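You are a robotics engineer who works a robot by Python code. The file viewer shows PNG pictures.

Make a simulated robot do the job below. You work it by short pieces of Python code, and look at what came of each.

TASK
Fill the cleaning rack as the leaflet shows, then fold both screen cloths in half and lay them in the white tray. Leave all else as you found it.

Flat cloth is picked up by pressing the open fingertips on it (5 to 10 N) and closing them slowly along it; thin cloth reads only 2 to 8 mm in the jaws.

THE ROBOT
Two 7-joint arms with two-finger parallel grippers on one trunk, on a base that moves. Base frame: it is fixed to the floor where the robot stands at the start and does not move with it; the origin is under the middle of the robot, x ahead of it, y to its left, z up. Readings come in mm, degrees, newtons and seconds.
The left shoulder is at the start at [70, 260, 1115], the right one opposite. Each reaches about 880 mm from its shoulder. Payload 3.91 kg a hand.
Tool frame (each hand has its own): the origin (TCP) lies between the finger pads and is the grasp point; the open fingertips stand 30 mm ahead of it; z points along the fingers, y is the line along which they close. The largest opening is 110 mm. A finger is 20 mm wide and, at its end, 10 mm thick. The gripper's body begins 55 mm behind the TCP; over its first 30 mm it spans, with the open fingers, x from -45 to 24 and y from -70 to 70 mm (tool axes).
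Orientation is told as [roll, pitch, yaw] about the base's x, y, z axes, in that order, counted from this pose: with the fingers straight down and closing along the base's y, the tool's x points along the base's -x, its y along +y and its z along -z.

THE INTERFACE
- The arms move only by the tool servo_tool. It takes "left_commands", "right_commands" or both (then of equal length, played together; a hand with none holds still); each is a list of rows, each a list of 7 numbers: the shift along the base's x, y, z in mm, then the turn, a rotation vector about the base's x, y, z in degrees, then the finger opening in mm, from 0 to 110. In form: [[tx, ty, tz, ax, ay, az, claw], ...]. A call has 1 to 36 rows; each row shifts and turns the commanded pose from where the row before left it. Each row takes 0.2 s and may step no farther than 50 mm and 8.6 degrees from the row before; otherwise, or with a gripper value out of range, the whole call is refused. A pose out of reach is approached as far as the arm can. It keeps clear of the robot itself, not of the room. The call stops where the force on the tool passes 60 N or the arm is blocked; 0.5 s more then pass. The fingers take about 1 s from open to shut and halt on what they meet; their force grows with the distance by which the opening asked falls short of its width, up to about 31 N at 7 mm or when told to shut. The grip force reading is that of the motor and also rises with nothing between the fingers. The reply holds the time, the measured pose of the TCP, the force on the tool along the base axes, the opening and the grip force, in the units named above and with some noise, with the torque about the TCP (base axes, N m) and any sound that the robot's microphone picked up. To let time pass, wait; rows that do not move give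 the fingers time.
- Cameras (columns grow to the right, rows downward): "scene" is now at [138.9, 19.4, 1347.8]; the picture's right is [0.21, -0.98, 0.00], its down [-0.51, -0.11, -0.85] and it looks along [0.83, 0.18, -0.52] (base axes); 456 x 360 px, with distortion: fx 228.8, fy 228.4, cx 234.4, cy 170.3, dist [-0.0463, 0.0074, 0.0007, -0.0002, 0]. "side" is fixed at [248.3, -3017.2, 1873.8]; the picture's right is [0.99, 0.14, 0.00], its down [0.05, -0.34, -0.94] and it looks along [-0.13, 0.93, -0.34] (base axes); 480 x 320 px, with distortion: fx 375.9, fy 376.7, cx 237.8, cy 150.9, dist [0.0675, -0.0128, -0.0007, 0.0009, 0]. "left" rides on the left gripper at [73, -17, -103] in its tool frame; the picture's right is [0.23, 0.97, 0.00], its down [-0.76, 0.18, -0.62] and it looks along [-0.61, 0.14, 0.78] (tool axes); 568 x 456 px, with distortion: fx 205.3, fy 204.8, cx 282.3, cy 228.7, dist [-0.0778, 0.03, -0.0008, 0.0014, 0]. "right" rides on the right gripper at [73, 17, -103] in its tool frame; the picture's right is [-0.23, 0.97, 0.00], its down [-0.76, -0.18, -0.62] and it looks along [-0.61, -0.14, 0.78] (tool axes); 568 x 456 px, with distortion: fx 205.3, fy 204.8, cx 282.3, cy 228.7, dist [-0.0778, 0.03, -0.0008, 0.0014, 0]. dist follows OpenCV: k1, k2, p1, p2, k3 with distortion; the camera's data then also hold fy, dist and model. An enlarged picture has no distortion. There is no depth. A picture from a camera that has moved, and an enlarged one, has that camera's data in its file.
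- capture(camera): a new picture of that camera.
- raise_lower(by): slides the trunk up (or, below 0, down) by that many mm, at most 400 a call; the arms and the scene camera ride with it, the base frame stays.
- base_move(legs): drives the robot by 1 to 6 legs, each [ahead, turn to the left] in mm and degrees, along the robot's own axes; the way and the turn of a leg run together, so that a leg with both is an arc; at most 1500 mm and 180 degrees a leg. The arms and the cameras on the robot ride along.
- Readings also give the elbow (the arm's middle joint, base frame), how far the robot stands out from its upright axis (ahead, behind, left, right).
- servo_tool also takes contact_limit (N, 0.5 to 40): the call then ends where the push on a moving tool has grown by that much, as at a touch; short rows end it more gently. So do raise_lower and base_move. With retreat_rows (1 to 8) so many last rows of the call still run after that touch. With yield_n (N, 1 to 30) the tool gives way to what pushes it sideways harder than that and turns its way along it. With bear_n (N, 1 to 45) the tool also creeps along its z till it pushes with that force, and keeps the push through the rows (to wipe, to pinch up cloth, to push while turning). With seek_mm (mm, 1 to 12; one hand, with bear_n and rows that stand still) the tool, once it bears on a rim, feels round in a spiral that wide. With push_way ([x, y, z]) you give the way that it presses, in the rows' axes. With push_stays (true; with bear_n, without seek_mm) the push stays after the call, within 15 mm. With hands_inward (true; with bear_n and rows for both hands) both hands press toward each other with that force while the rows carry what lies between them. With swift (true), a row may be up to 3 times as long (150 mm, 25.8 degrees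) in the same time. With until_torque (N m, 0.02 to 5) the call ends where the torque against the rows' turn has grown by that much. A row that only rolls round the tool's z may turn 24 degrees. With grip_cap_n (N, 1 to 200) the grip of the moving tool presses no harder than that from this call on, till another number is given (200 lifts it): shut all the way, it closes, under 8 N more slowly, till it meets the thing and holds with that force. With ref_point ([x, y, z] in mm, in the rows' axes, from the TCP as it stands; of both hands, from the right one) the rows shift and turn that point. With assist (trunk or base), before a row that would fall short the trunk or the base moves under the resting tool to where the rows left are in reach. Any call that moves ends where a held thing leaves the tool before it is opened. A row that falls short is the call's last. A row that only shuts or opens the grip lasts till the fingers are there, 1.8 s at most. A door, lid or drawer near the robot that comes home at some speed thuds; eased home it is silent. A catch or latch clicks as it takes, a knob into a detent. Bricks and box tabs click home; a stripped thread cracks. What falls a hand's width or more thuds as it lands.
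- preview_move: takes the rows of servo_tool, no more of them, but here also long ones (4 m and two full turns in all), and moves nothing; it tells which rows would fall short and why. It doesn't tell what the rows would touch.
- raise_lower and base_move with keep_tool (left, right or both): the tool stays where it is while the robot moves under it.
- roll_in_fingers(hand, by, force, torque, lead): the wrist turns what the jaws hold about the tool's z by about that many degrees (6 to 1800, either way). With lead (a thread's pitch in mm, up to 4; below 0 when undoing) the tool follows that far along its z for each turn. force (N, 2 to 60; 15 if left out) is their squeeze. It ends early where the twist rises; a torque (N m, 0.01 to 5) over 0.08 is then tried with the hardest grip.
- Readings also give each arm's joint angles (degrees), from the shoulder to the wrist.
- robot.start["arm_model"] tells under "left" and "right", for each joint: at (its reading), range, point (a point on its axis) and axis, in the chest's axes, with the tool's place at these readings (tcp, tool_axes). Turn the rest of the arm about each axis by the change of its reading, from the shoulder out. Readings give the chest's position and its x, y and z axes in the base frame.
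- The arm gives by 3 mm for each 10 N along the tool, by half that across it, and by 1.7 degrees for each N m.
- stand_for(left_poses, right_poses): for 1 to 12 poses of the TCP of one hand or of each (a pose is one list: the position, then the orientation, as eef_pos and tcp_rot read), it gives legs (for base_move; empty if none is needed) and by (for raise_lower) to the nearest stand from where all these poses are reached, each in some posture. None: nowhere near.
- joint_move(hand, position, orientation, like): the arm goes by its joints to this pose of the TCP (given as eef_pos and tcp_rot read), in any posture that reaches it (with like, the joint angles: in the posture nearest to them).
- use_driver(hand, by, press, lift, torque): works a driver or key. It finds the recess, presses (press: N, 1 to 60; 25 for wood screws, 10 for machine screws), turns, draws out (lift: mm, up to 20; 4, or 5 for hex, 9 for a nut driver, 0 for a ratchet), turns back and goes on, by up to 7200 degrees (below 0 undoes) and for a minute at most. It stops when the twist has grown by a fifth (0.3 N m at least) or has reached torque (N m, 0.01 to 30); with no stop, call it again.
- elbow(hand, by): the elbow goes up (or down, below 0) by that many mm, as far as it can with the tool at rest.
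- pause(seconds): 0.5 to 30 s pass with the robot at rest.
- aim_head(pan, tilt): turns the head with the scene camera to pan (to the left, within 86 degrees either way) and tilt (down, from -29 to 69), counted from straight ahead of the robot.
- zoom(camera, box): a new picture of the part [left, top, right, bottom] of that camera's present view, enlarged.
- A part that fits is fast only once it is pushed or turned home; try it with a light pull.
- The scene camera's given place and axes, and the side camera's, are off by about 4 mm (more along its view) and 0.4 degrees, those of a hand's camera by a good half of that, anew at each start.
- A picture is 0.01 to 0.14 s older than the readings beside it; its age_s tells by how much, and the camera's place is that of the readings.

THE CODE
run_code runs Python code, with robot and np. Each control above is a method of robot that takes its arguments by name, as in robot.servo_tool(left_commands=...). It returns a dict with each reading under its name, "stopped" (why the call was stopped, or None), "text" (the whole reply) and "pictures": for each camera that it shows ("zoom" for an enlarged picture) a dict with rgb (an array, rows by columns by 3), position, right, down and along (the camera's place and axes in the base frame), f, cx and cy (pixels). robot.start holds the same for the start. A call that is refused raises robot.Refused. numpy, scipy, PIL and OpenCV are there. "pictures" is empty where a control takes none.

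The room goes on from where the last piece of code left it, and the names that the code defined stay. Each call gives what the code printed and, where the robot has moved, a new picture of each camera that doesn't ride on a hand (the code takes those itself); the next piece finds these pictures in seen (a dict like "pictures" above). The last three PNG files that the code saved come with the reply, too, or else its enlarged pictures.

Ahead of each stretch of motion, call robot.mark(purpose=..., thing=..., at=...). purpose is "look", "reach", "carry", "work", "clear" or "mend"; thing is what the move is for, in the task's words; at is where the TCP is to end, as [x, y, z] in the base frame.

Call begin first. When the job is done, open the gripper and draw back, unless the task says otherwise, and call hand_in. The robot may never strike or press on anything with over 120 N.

Request:
begin()

```text
The code runs in /workdir/runs/start0.
time_s: 0.0
left_eef_pos: [534.6, 338.9, 1027.4]
left_tcp_rot: [0.0, -0.1, -0.1]
left_force: [0.3, 0.5, -0.5]
left_ft_torque: [0.01, -0.04, 0.03]
left_finger_gap: 109.9
left_finger_force: 0.1
left_joint angles: [127.3, 37.9, -118.9, 94.7, -83.6, 28.2, 141.0]
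left_elbow: [332.0, 471.8, 1294.4]
right_eef_pos: [379.8, -76.5, 1107.8]
right_tcp_rot: [0.2, 0.0, 0.0]
right_force: [-0.7, -0.7, -0.1]
right_ft_torque: [0.0, 0.01, 0.0]
right_finger_gap: 110.0
right_finger_force: 0.0
right_joint angles: [137.4, 14.3, -96.2, 117.2, -71.5, 43.0, -162.3]
right_elbow: [327.4, -323.5, 1389.4]
trunk travel left (down, up): [-625.0, 315.0]
robot x, y, heading: [-2.2, -0.4, -0.1]
stands out: [588.0, 284.0, 553.0, 387.0]
chest position: [-0.1, 0.8, 1114.1]
chest axes: [[1.0, 0.0, -0.0002], [0.0, 1.0, -0.0001], [0.0002, 0.0001, 1.0]]
head pan, tilt: [12.2, 31.6]
at 0 s; pictures: scene, side
```

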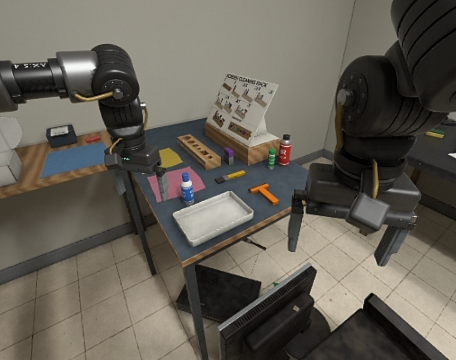

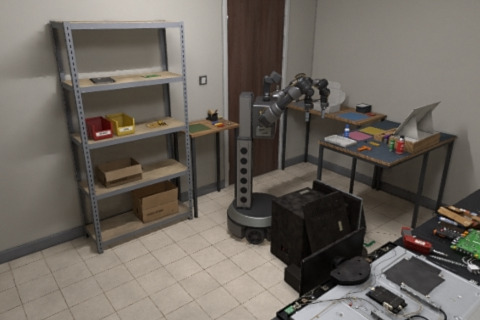

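```python
from PIL import Image
import cv2
def save(p,name,scale=1):
    im=Image.fromarray(p['rgb'].astype(np.uint8))
    if scale!=1: im=im.resize((int(im.width*scale),int(im.height*scale)),Image.LANCZOS)
    im.save(name)
r=robot.zoom(camera='scene',box=[200,65,290,150]); print(r['text'])
z1=r['pictures']['zoom']; print({k:v for k,v in z1.items() if k!='rgb'}, z1['rgb'].shape)
save(z1,'z1.png')
r=robot.zoom(camera='scene',box=[135,115,315,260])
z2=r['pictures']['zoom'];save(z2,'z2.png')
r=robot.zoom(camera='side',box=[300,80,470,200])
z3=r['pictures']['zoom'];save(z3,'z3.png')
print(robot.start.keys())
print(robot.start['arm_model'])
```

```text
4.16 times; it has an f, cx and cy of its own
{'position': array([ 138.9,   19.4, 1347.8]), 'right': array([ 2.121e-01, -9.772e-01,  1.000e-04]), 'down': array([-0.5126, -0.1113, -0.8514]), 'along': array([ 0.832 ,  0.1806, -0.5246]), 'f': 950.9, 'cx': 183.1, 'cy': 444.3, 'age_s': 0.116} (360, 456, 3)
dict_keys(['stopped', 'text', 'time_s', 'left_eef_pos', 'left_tcp_rot', 'left_force', 'left_ft_torque', 'left_finger_gap', 'left_finger_force', 'left_joint angles', 'left_elbow', 'right_eef_pos', 'right_tcp_rot', 'right_force', 'right_ft_torque', 'right_finger_gap', 'right_finger_force', 'right_joint angles', 'right_elbow', 'trunk travel left (down, up)', 'robot x, y, heading', 'stands out', 'chest position', 'chest axes', 'head pan, tilt', 'pictures', 'arm_model'])
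{'left': {'at': [127.29, 37.86, -118.87, 94.73, -83.65, 28.18, 141.05], 'range': [[-66.0, 170.0], [-23.0, 147.0], [-147.0, 147.0], [2.0, 144.0], [-84.0, 84.0], [-115.0, 115.0], [-172.0, 172.0]], 'point': [[69.8, 187.7, 0.1], [69.8, 260.0, 0.1], [141.1, 329.7, 54.4], [329.8, 470.8, 179.4], [505.6, 316.3, 171.3], [534.0, 339.4, 103.0], [534.0, 339.4, 48.0]], 'axis': [[0.0, -1.0, -0.0001], [-0.606, -0.0001, 0.7955], [-0.628, -0.6137, -0.4785], [0.295, 0.3813, -0.8761], [-0.6853, -0.5546, -0.4721], [-0.6292, 0.7773, 0.0002], [0.0003, 0.0, 1.0]], 'slides': [False, False, False, False, False, False, False], 'tcp': [534.0, 339.4, -87.0], 'tool_axes': [[-1.0, -0.0006, 0.0003], [-0.0006, 1.0, 0.0], [-0.0003, 0.0, -1.0]]}, 'right': {'at': [137.36, 14.26, -96.23, 117.24, -71.46, 43.0, -162.3], 'range': [[-66.0, 170.0], [-23.0, 147.0], [-147.0, 147.0], [2.0, 144.0], [-84.0, 84.0], [-115.0, 115.0], [-172.0, 172.0]], 'point': [[69.8, -187.9, 0.1], [69.8, -260.3, 0.1], [144.3, -288.2, 81.0], [325.8, -323.6, 273.2], [328.4, -91.8, 240.6], [378.8, -75.6, 184.0], [378.8, -75.5, 129.0]], 'axis': [[0.0, -1.0, -0.0001], [0.7357, 0.0001, -0.6773], [0.6564, -0.2463, 0.713], [-0.7133, 0.1051, 0.693], [0.6961, 0.222, 0.6828], [-0.3046, 0.9525, 0.0008], [0.0008, 0.0011, -1.0]], 'slides': [False, False, False, False, False, False, False], 'tcp': [378.9, -75.4, -6.0], 'tool_axes': [[-1.0, -0.0006, -0.0008], [-0.0006, 1.0, 0.0011], [0.0008, 0.0011, -1.0]]}}
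at 0 s; pictures: z1.png, z2.png, z3.png
```

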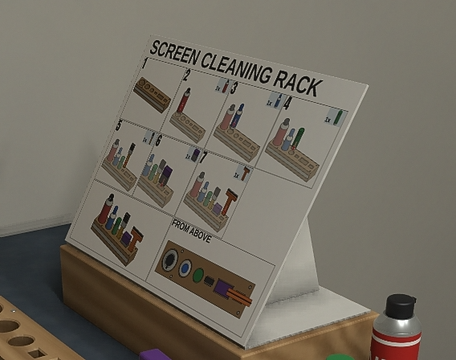

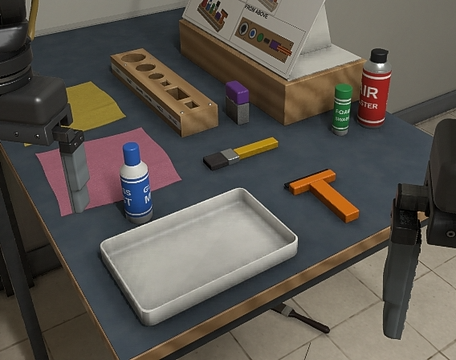

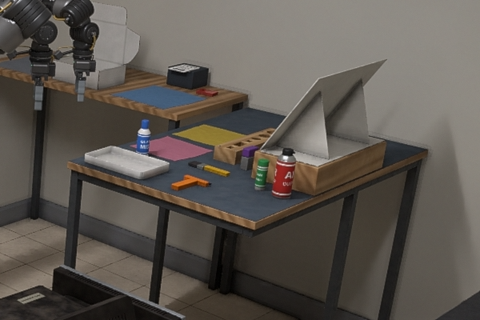

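```python
def Z(cam,box,name=None,scale=2):
    r=robot.zoom(camera=cam,box=box); p=r['pictures']['zoom']
    if name: save(p,name,scale)
    return p
a=Z('scene',[213,75,273,122],'z1.png',2.5)
b=Z('scene',[205,97,265,144],'z2.png',2.5)
c=Z('scene',[170,128,240,183],'z3.png',2.5)
```

```text
at 0 s; pictures: z1.png, z2.png, z3.png
```

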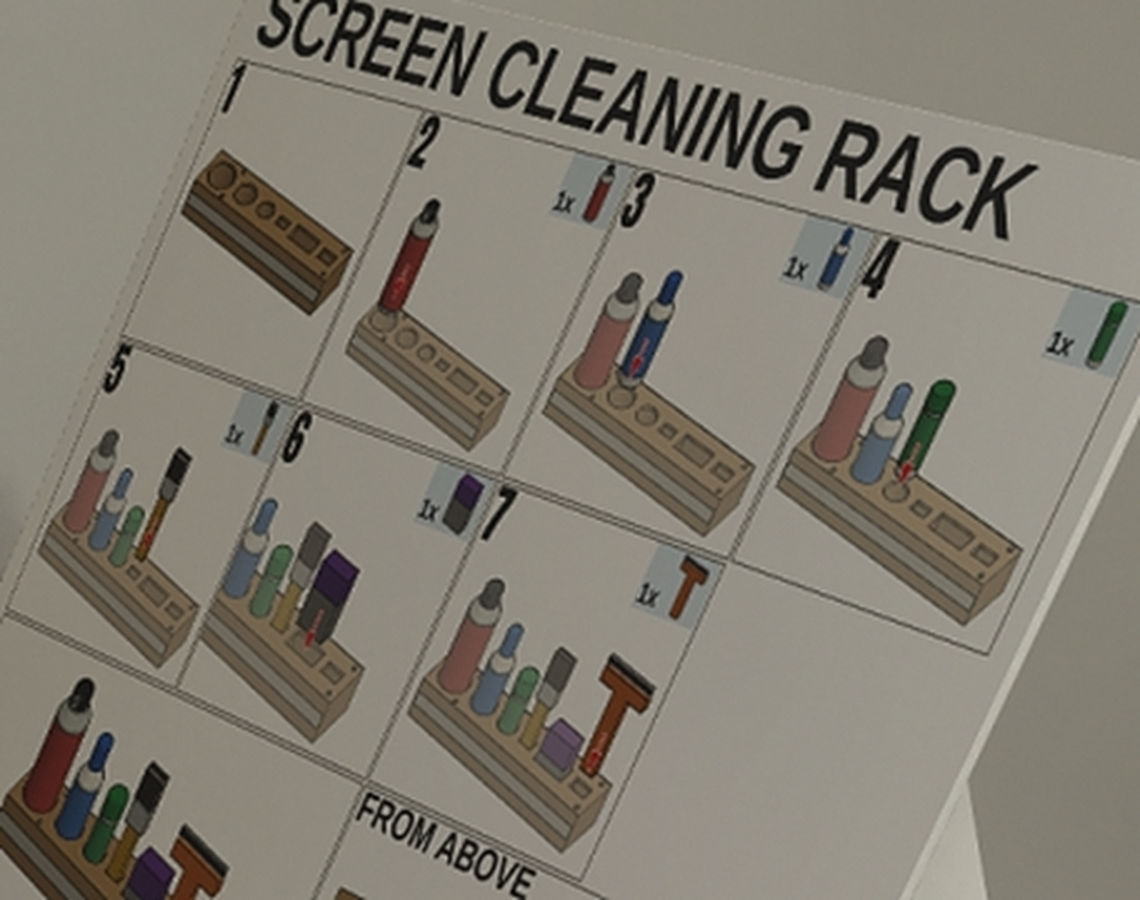

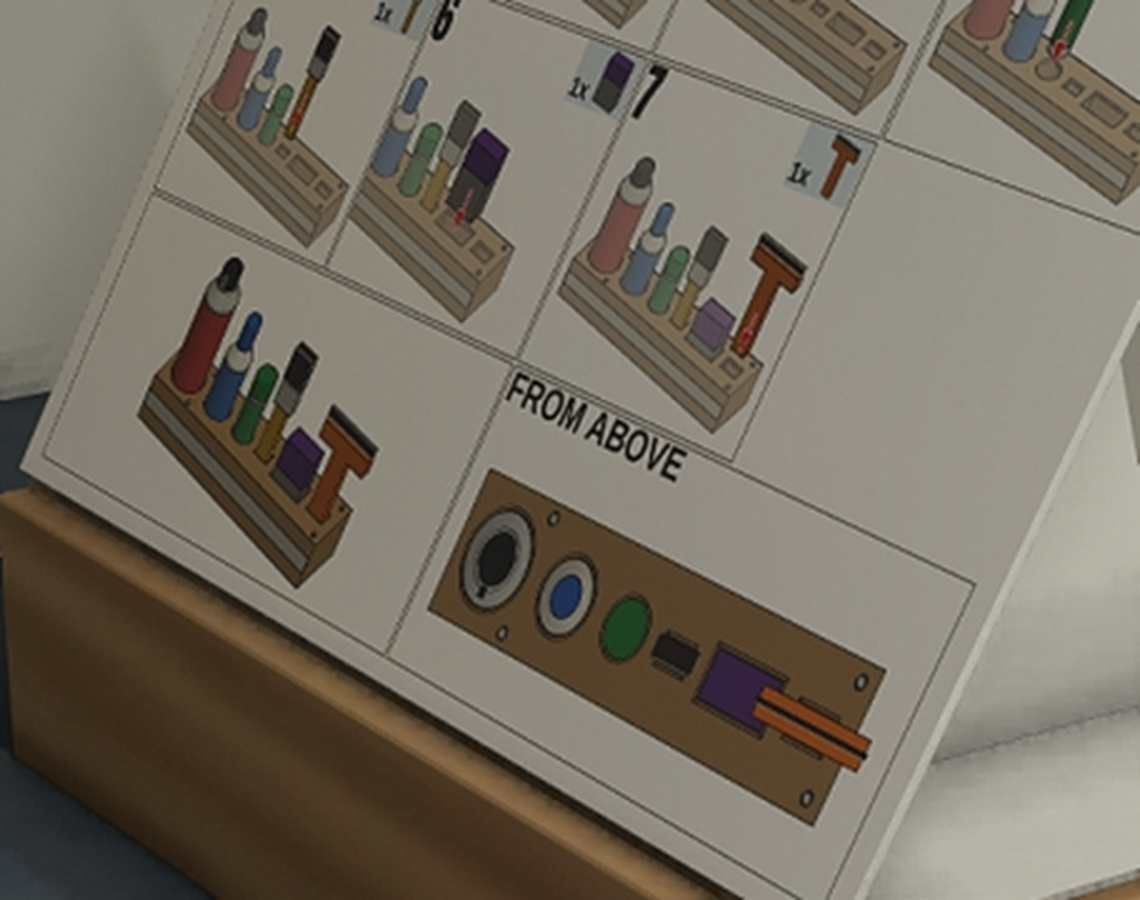

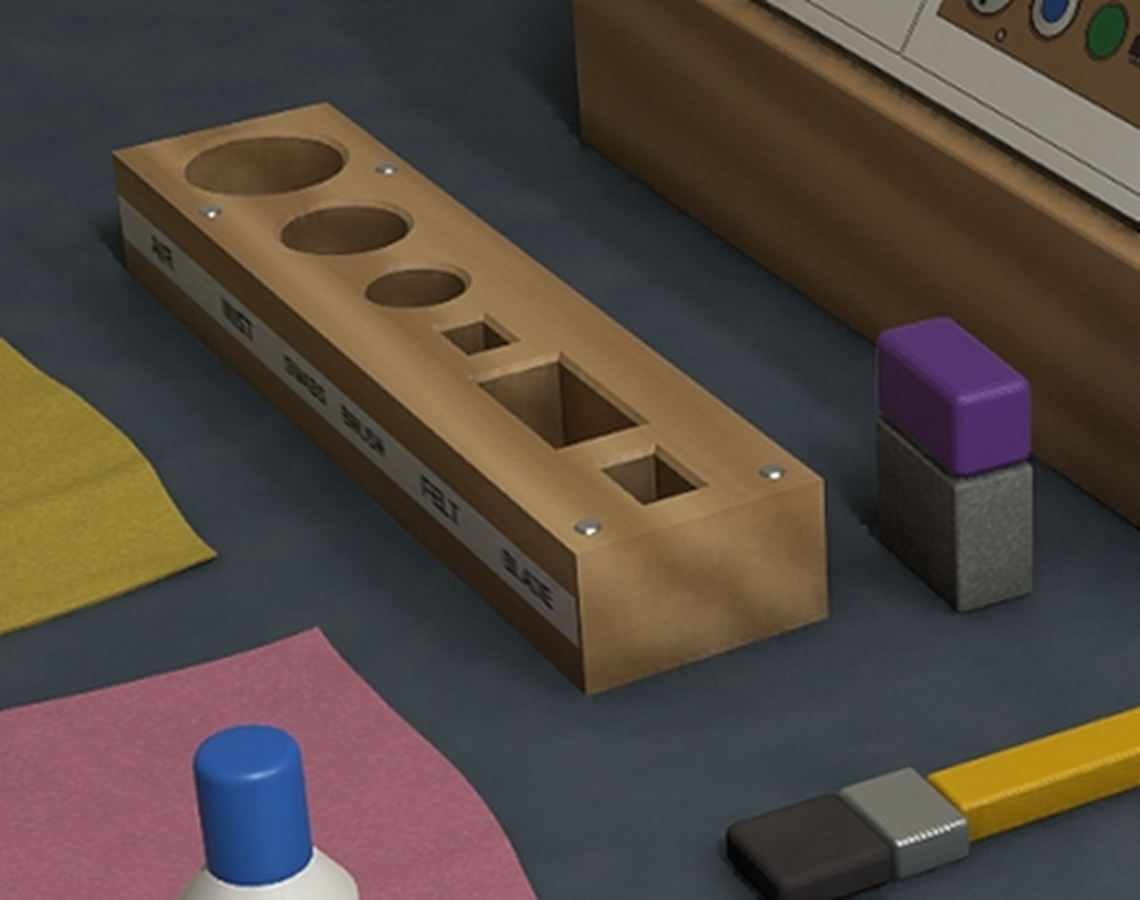

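```python
L=robot.capture(camera='left')['pictures']['left']; R=robot.capture(camera='right')['pictures']['right']
S=robot.capture(camera='scene')['pictures']['scene']
print({k:v for k,v in L.items() if k!='rgb'})
print({k:v for k,v in S.items() if k!='rgb'})
save(L,'l.png',2);save(R,'r.png',2);save(S,'s.png',2.5)
```

```text
{'position': array([ 460.4,  324.3, 1130.8]), 'right': array([-2.280e-01,  9.737e-01, -3.000e-04]), 'down': array([0.7613, 0.1785, 0.6233]), 'along': array([ 0.6069,  0.1419, -0.782 ]), 'f': 205.3, 'cx': 282.3, 'cy': 228.7, 'fy': 204.8, 'dist': array([-0.0778,  0.03  , -0.0008,  0.0014,  0.    ]), 'model': 'radial', 'age_s': 0.122}
{'position': array([ 138.9,   19.4, 1347.8]), 'right': array([ 2.121e-01, -9.772e-01,  1.000e-04]), 'down': array([-0.5126, -0.1113, -0.8514]), 'along': array([ 0.832 ,  0.1806, -0.5246]), 'f': 228.8, 'cx': 234.4, 'cy': 170.3, 'fy': 228.4, 'dist': array([-0.0463,  0.0074,  0.0007, -0.0002,  0.    ]), 'model': 'radial', 'age_s': 0.116}
at 0 s; pictures: l.png, r.png, s.png
```

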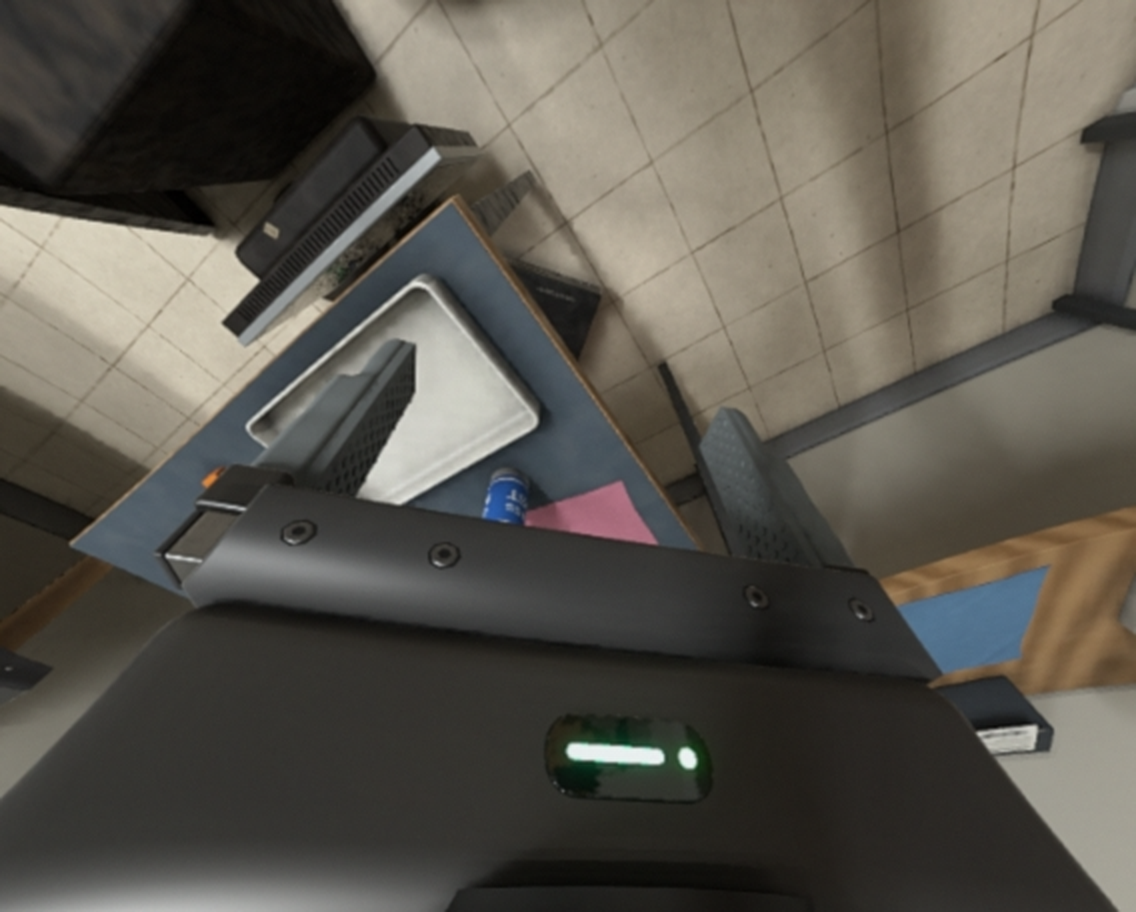

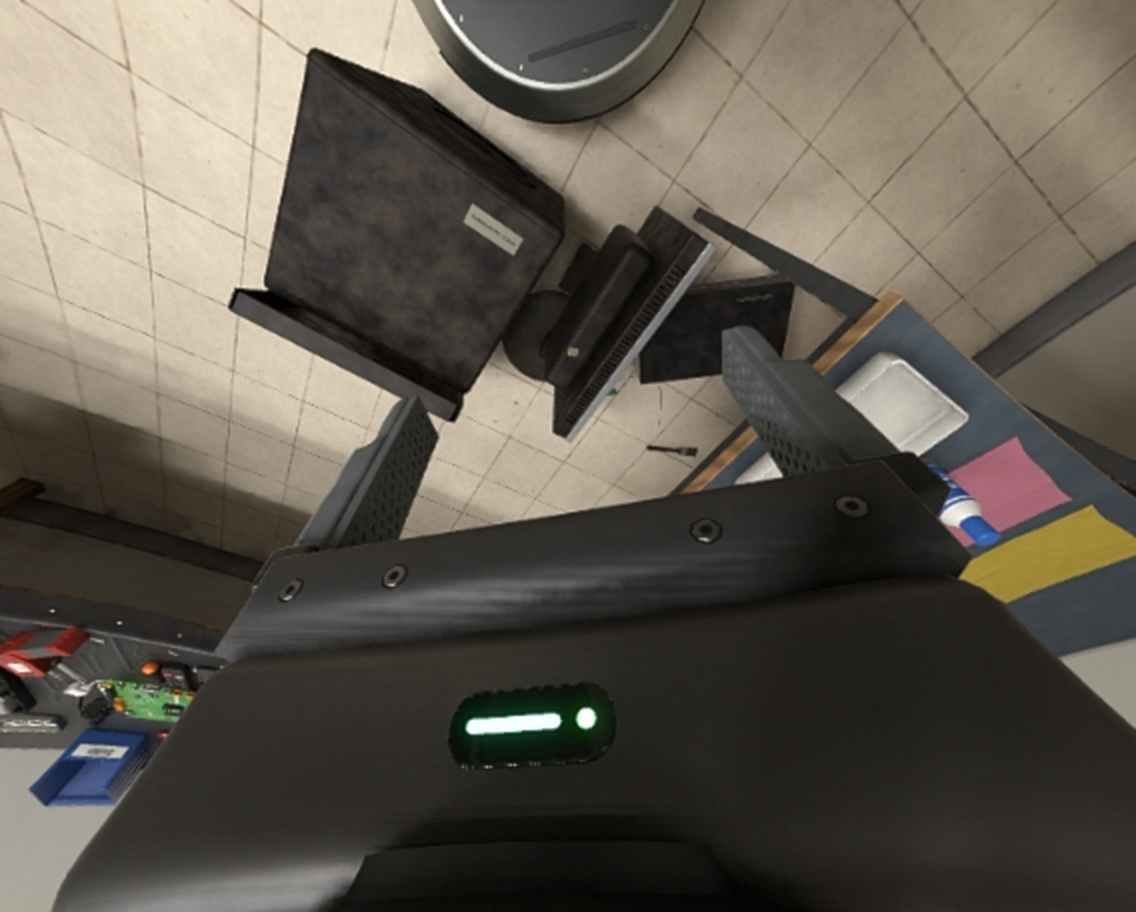

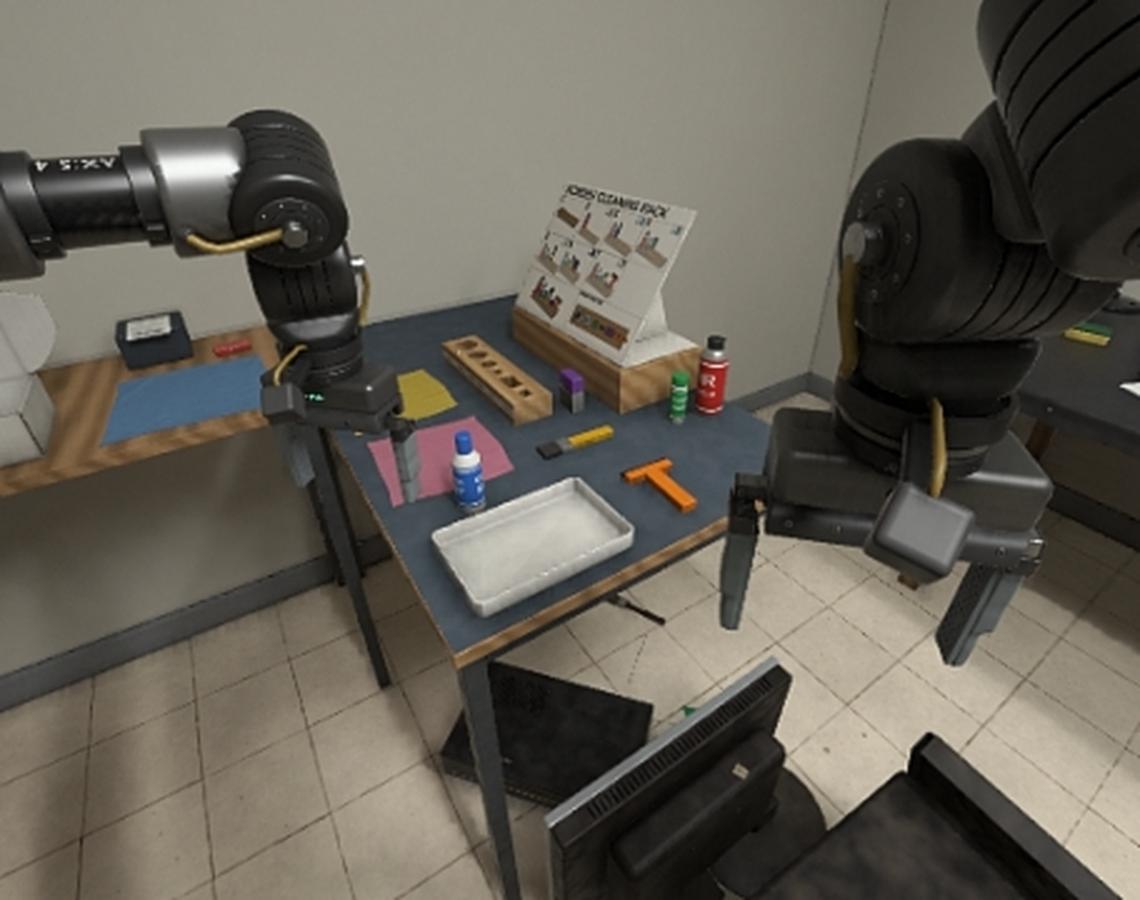

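```python
def ray(p,u,v):
    f=p['f']; fy=p.get('fy',f)
    x=(u-p['cx'])/f; y=(v-p['cy'])/fy
    if 'dist' in p and p['dist'] is not None:
        K=np.array([[f,0,p['cx']],[0,fy,p['cy']],[0,0,1.]])
        q=cv2.undistortPoints(np.array([[[u,v]]],float),K,np.array(p['dist'],float))[0,0]; x,y=q
    d=np.array(p['right'])*x+np.array(p['down'])*y+np.array(p['along'])
    return np.array(p['position'],float), d/np.linalg.norm(d)
def onz(p,u,v,z):
    o,d=ray(p,u,v); return o+d*(z-o[2])/d[2]
def proj(p,P):
    P=np.atleast_2d(np.array(P,float))-p['position']
    z=P@p['along']; x=P@p['right']/z; y=P@p['down']/z
    if 'dist' in p and p['dist'] is not None:
        k1,k2,p1,p2,k3=p['dist']; r2=x*x+y*y; c=1+k1*r2+k2*r2*r2+k3*r2**3
        x,y=x*c+2*p1*x*y+p2*(r2+2*x*x), y*c+p1*(r2+2*y*y)+2*p2*x*y
    return np.stack([p['cx']+p['f']*x,p['cy']+p.get('fy',p['f'])*y],-1)
def tri(*obs):
    A=np.zeros((3,3));b=np.zeros(3);rs=[]
    for p,u,v in obs:
        o,d=ray(p,u,v); M=np.eye(3)-np.outer(d,d);A+=M;b+=M@o;rs.append((o,M))
    P=np.linalg.solve(A,b)
    return P,[round(float(np.linalg.norm(M@(P-o))),1) for o,M in rs]
np.set_printoptions(precision=1,suppress=True)
sA=Z('scene',[165,175,265,270],'z1.png',2.5)
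sB=Z('side',[310,120,390,180],'z2.png',2.5)
sC=Z('side',[365,110,445,175],'z3.png',2.5)
```

```text
at 0 s; pictures: z1.png, z2.png, z3.png
```

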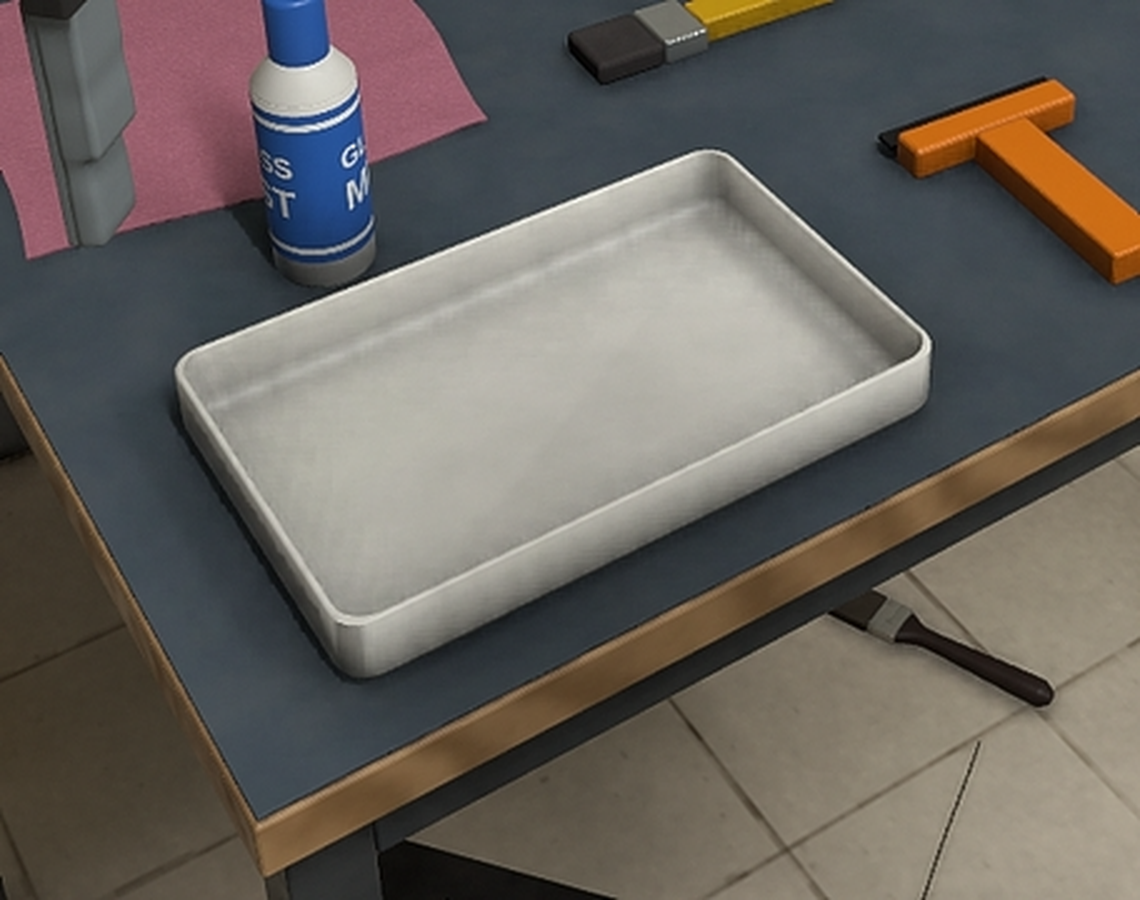

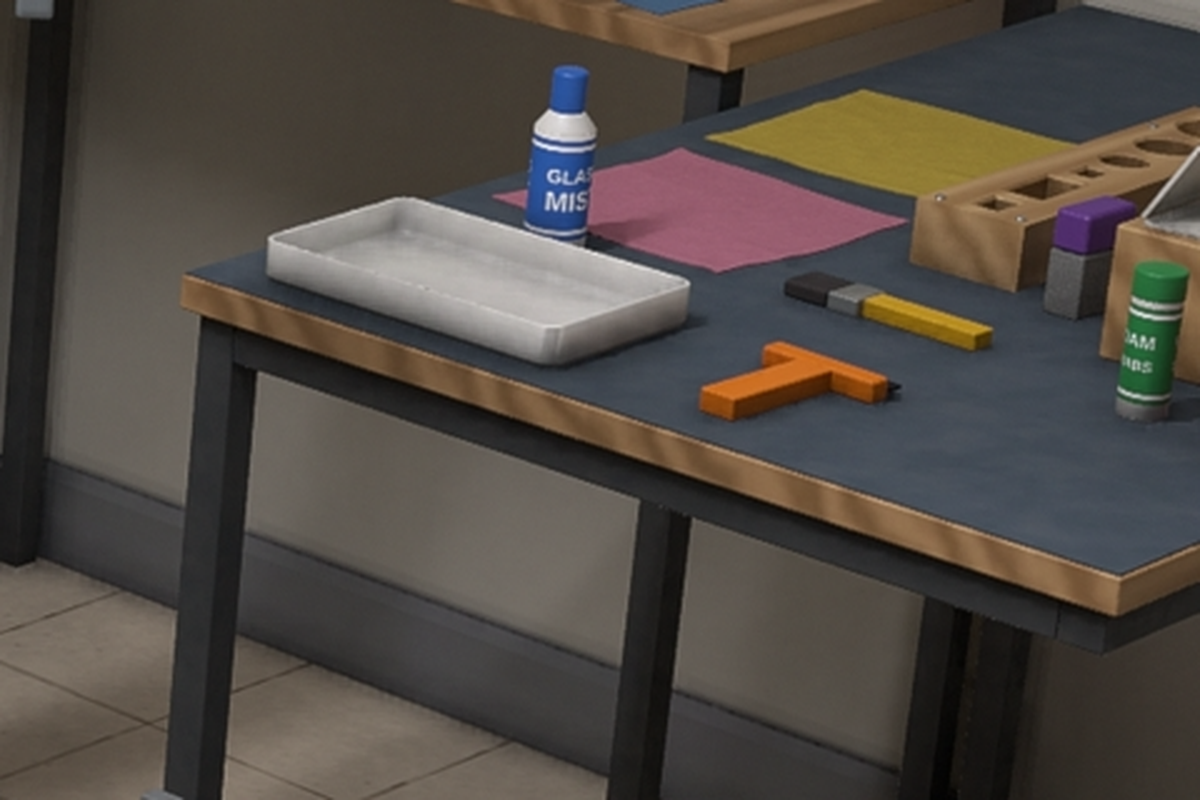

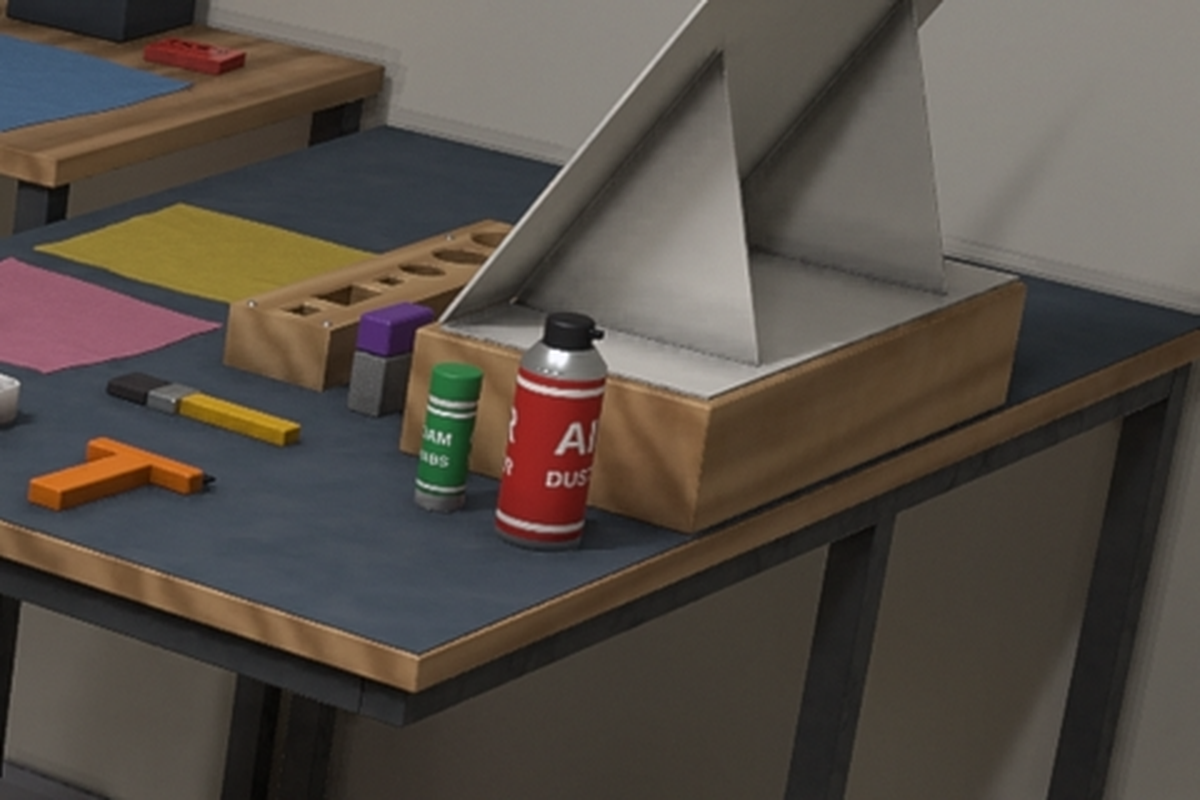

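```python
def o(p,u,v,s=2.5): return (p,(u+0.5)/s-0.5,(v+0.5)/s-0.5)
print('corner',tri(o(sA,258,821),o(sB,183,275)), tri(o(sA,258,821),o(L,456,197,2),o(R,893,293,2)))
print('corner all',tri(o(sA,258,821),o(sB,183,275),o(L,456,197,2),o(R,893,293,2)))
print('pink near-left',tri(o(sA,27,258),o(sB,494,196),o(L,622,482,2),o(R,1016,437,2)))
print('pink corner',tri(o(sA,487,120),o(sB,717,271)))
print('pink far corner',tri(o(c,318,628),o(sB,907,220)))
print('rack near left top',tri(o(c,577,553),o(sB,917,200)))
print('rack near right top',tri(o(c,822,481),o(sB,1025,228)))
print('rack near left bot',tri(o(c,587,694),o(sB,910,262)))
print('rack near right bot',tri(o(c,828,615),o(sB,1017,290)))
print('blue top',tri(o(c,247,750),o(sB,570,72)))
sD=Z('scene',[215,120,305,210],'z1.png',2.5)
sE=Z('scene',[120,110,220,210],'z2.png',2.5)
sF=Z('scene',[0,100,130,210],'z3.png',2.5)
```

```text
corner (array([512.9, 252.5, 795.1]), [6.9, 6.9]) (array([509.4, 253.1, 781.4]), [4.0, 0.7, 4.5])
corner all (array([509.6, 252.1, 791. ]), [1.9, 11.9, 2.9, 10.0])
pink near-left (array([739. , 453.3, 794. ]), [7.1, 9.0, 1.4, 3.4])
pink corner (array([867.7, 298.9, 796.5]), [7.7, 7.7])
pink far corner (array([1015.9,  430.8,  796.6]), [7.3, 7.3])
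rack near left top (array([1001.7,  343.1,  839.1]), [6.2, 6.2])
rack near right top (array([1059.6,  287.6,  838.9]), [7.1, 7.1])
rack near left bot (array([1001.5,  343.1,  794.2]), [7.6, 7.6])
rack near right bot (array([1059.1,  287.1,  795.1]), [8.2, 8.2])
blue top (array([765.5, 333.1, 922. ]), [6.2, 6.2])
at 0 s; pictures: z1.png, z2.png, z3.png
```

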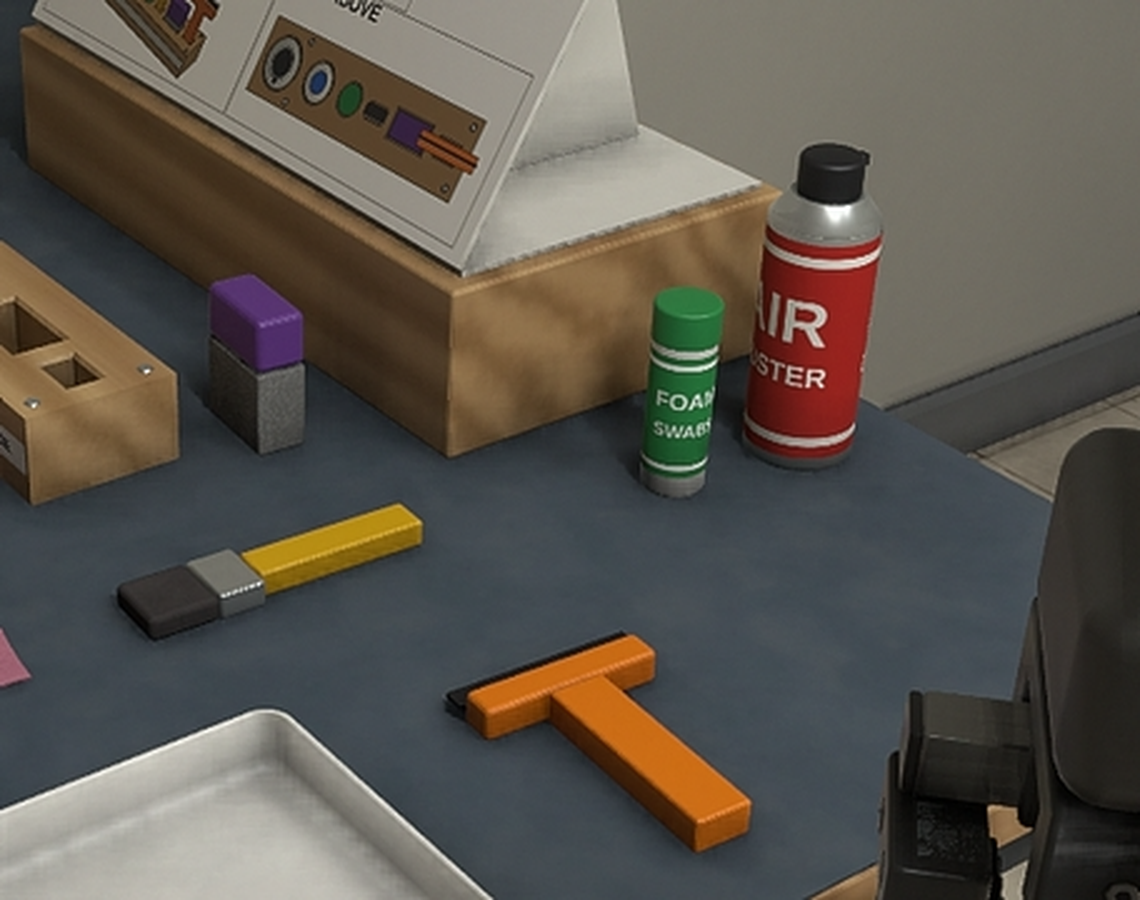

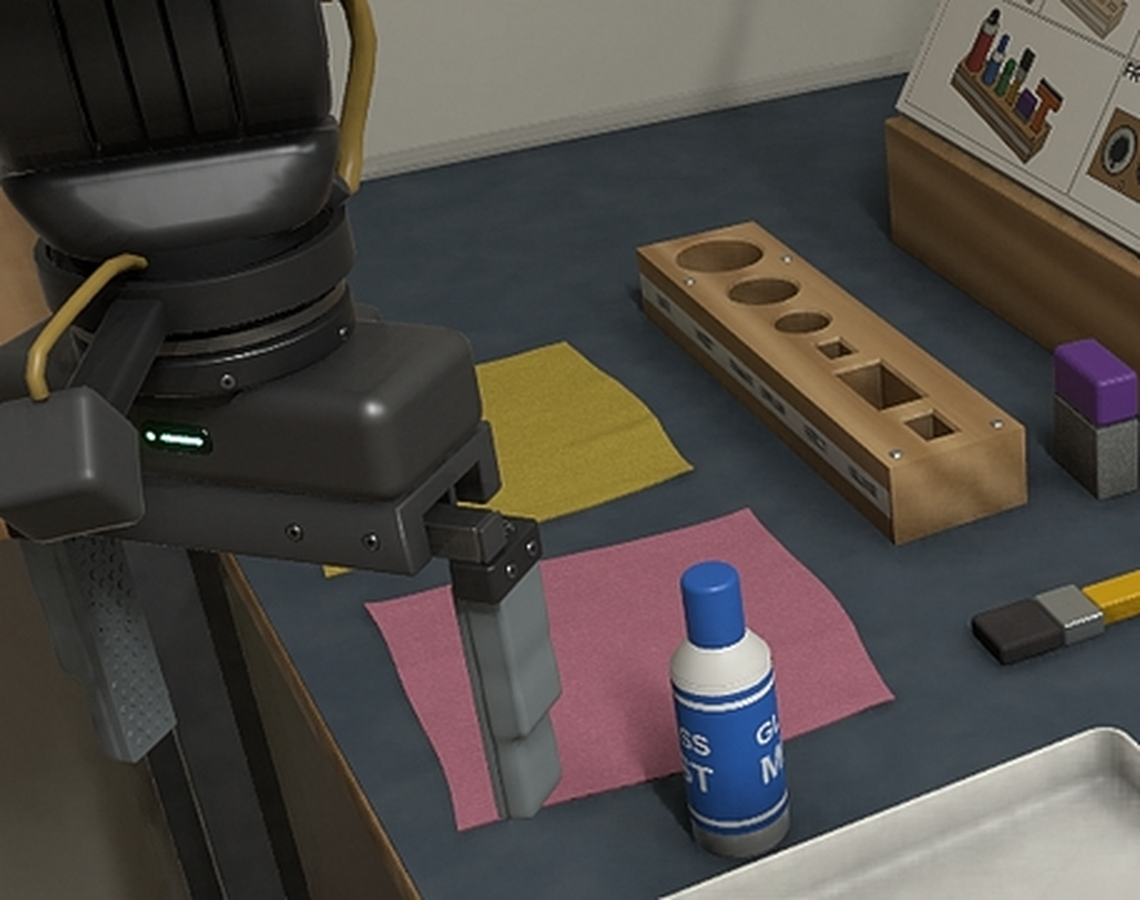

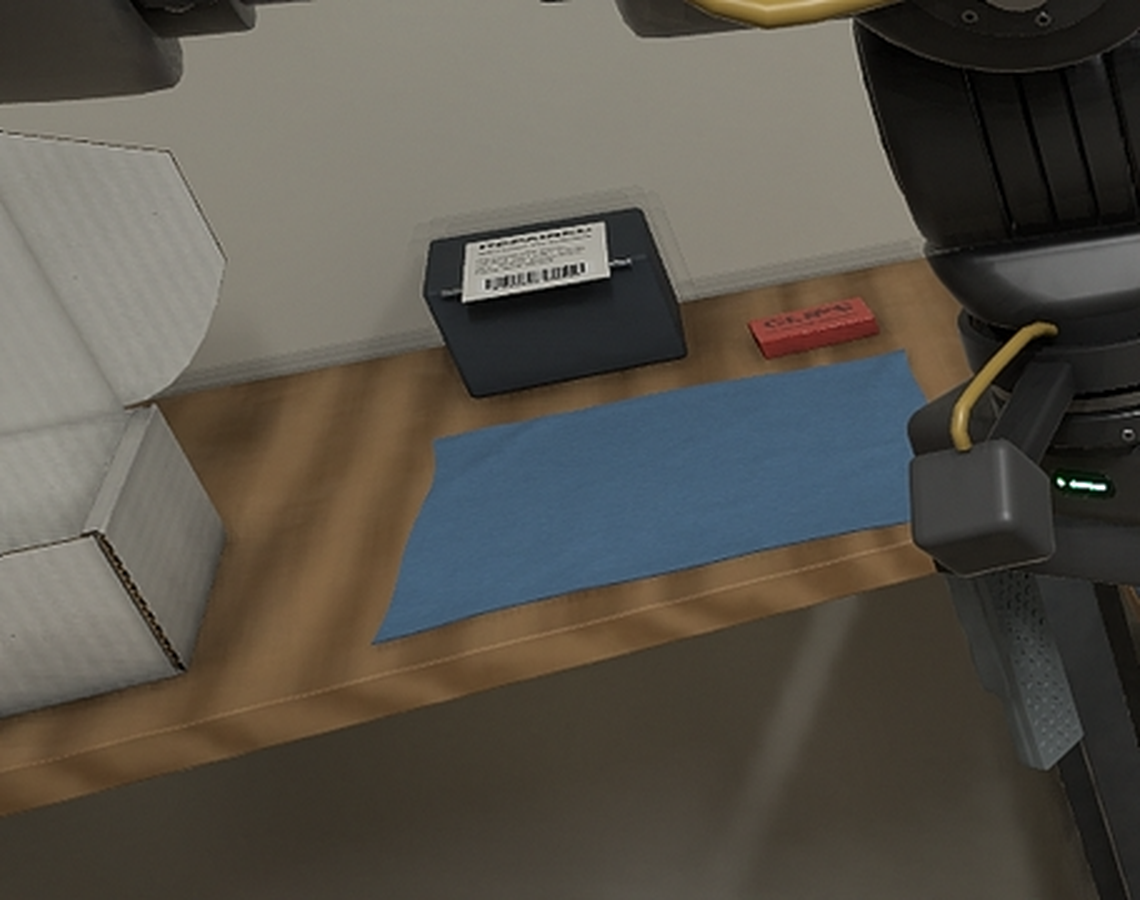

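```python
def ortho(p,z,x0,x1,y0,y1,res=1.0,grid=100,name=None,ex=None,ey=None,org=None):
    # picture: up = +x (or ex), left=+y (or ey)
    xs=np.arange(x1,x0,-res); ys=np.arange(y1,y0,-res)
    X,Y=np.meshgrid(xs,ys,indexing='ij')
    if ex is None: P=np.stack([X,Y,np.full_like(X,z)],-1).reshape(-1,3)
    else:
        P=(np.array([org[0],org[1],z])+X[...,None]*np.array([ex[0],ex[1],0])+Y[...,None]*np.array([ey[0],ey[1],0])).reshape(-1,3)
    uv=proj(p,P); Q=(P-p['position']); zz=Q@p['along']
    bad=(zz<=1)|(np.hypot(Q@p['right'],Q@p['down'])>2.2*zz)
    uv[bad]=-10
    uv=uv.reshape(X.shape+(2,)).astype(np.float32)
    im=cv2.remap(p['rgb'].astype(np.uint8),uv[...,0],uv[...,1],cv2.INTER_CUBIC)
    im=np.ascontiguousarray(im)
    if grid:
        ov=im.copy()
        for x in np.arange(np.ceil(x0/grid)*grid,x1,grid):
            r=int(round((x1-x)/res)); cv2.line(ov,(0,r),(im.shape[1],r),(0,255,255),1)
        for y in np.arange(np.ceil(y0/grid)*grid,y1,grid):
            cc=int(round((y1-y)/res)); cv2.line(ov,(cc,0),(cc,im.shape[0]),(0,255,255),1)
        im=cv2.addWeighted(im,0.72,ov,0.28,0)
        for x in np.arange(np.ceil(x0/grid)*grid,x1,grid):
            r=int(round((x1-x)/res)); cv2.putText(im,str(int(x)),(0,r-2),0,0.4,(255,255,0),1)
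        for y in np.arange(np.ceil(y0/grid)*grid,y1,grid):
            cc=int(round((y1-y)/res)); cv2.putText(im,str(int(y)),(cc+2,12),0,0.4,(255,255,0),1)
    if name: Image.fromarray(im).save(name)
    return im
ortho(S,788,200,2000,-500,1700,2,100,'z1.png')
a1=ortho(L,0,-800,1500,-900,1700,2.5,200,'z2.png')
a2=ortho(R,0,-800,1500,-900,1700,2.5,200,'z3.png')
```

```text
at 0 s; pictures: z1.png, z2.png, z3.png
```

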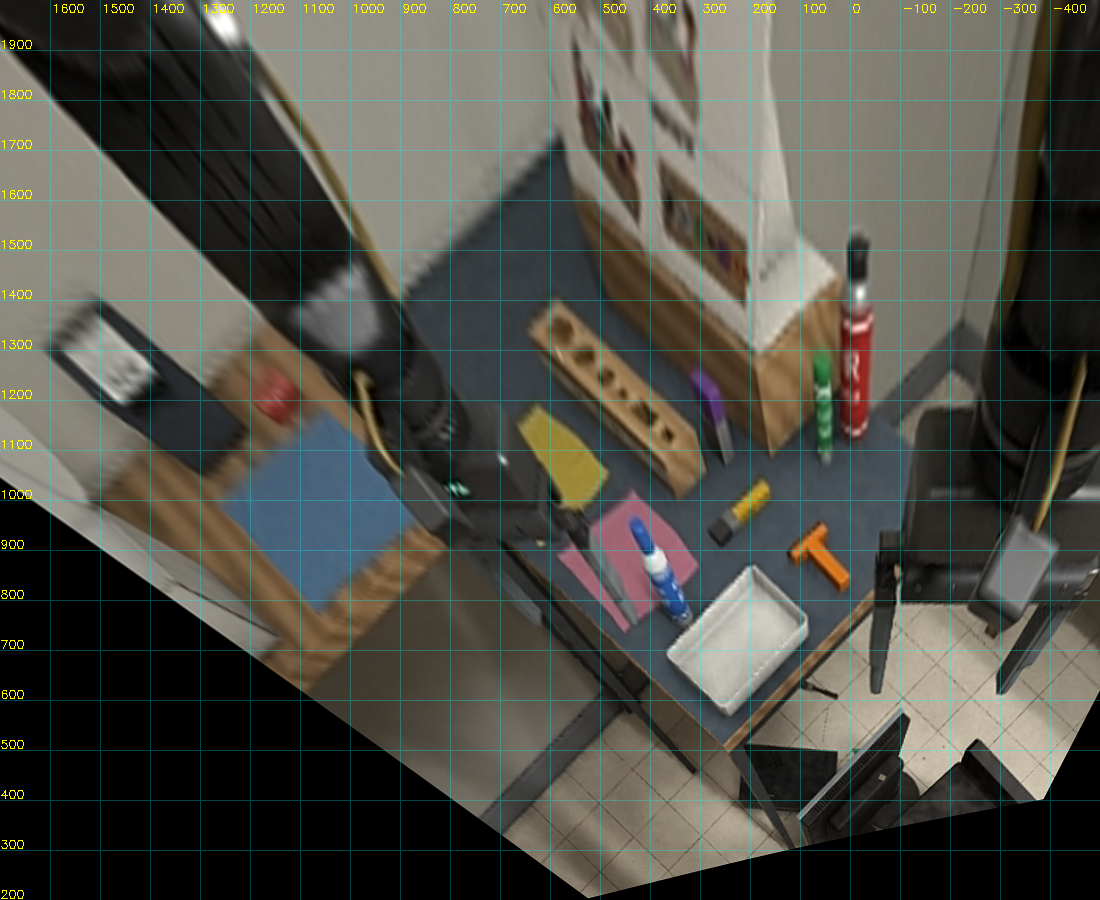

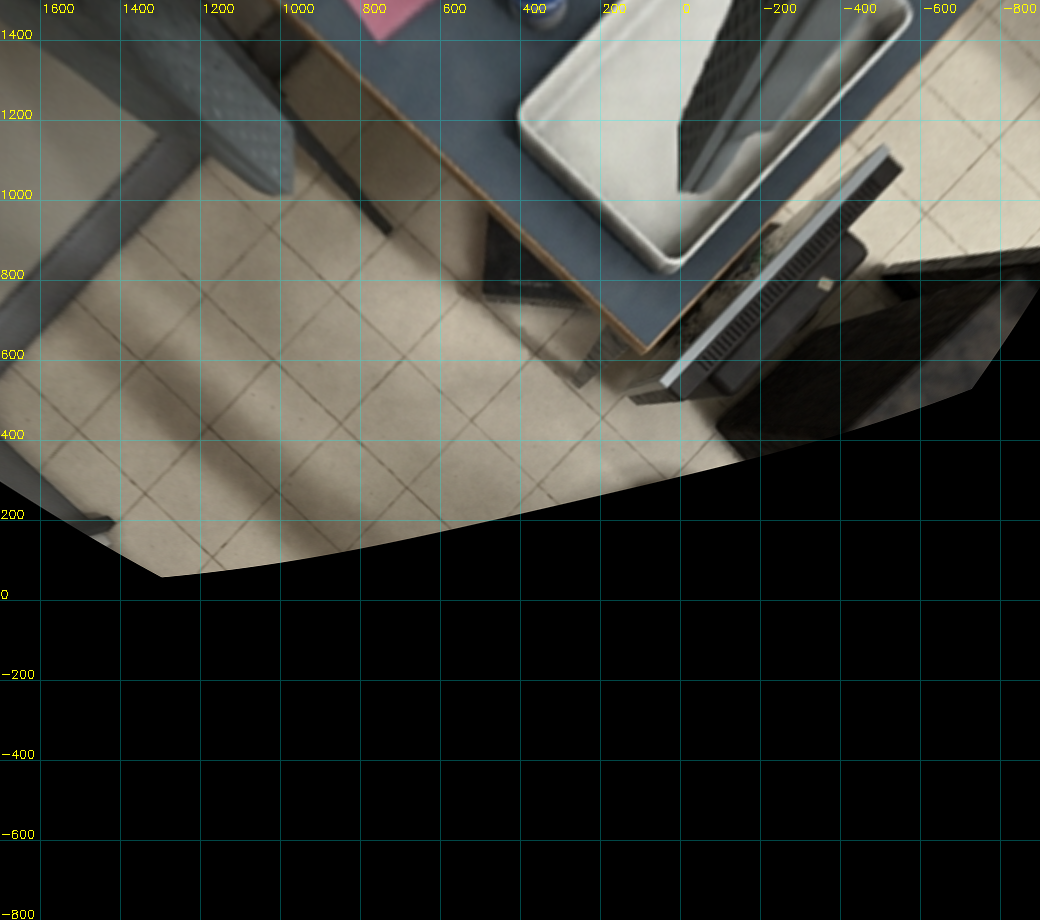

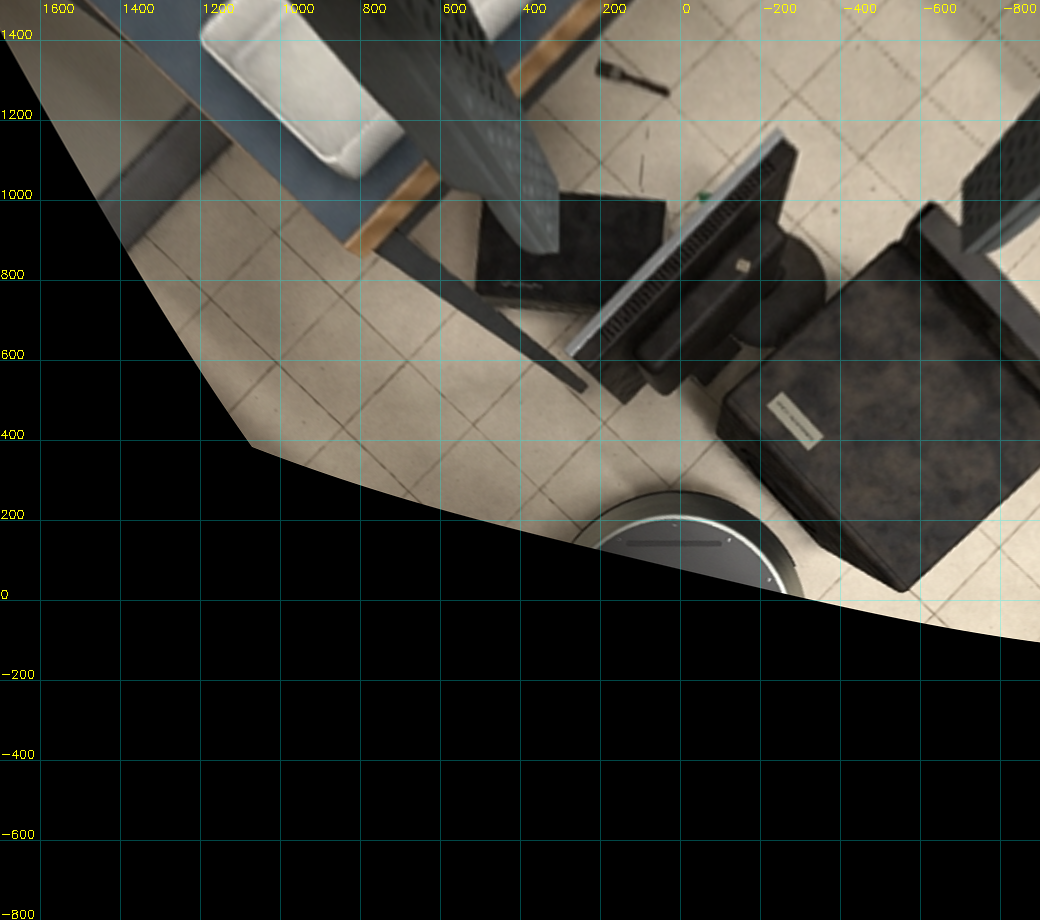

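```python
sG=Z('side',[270,65,400,155],'z1.png',2.5)
sH=Z('side',[200,80,400,260],'z2.png',2.5)
sI=Z('scene',[0,140,230,360],'z3.png',2.5)
print('side tbl corner', tri(o(sB,730,42),o(sC,55,153)))
```

```text
side tbl corner (array([  248.3, -3017.2,  1873.8]), [0.0, 0.0])
at 0 s; pictures: z1.png, z2.png, z3.png
```

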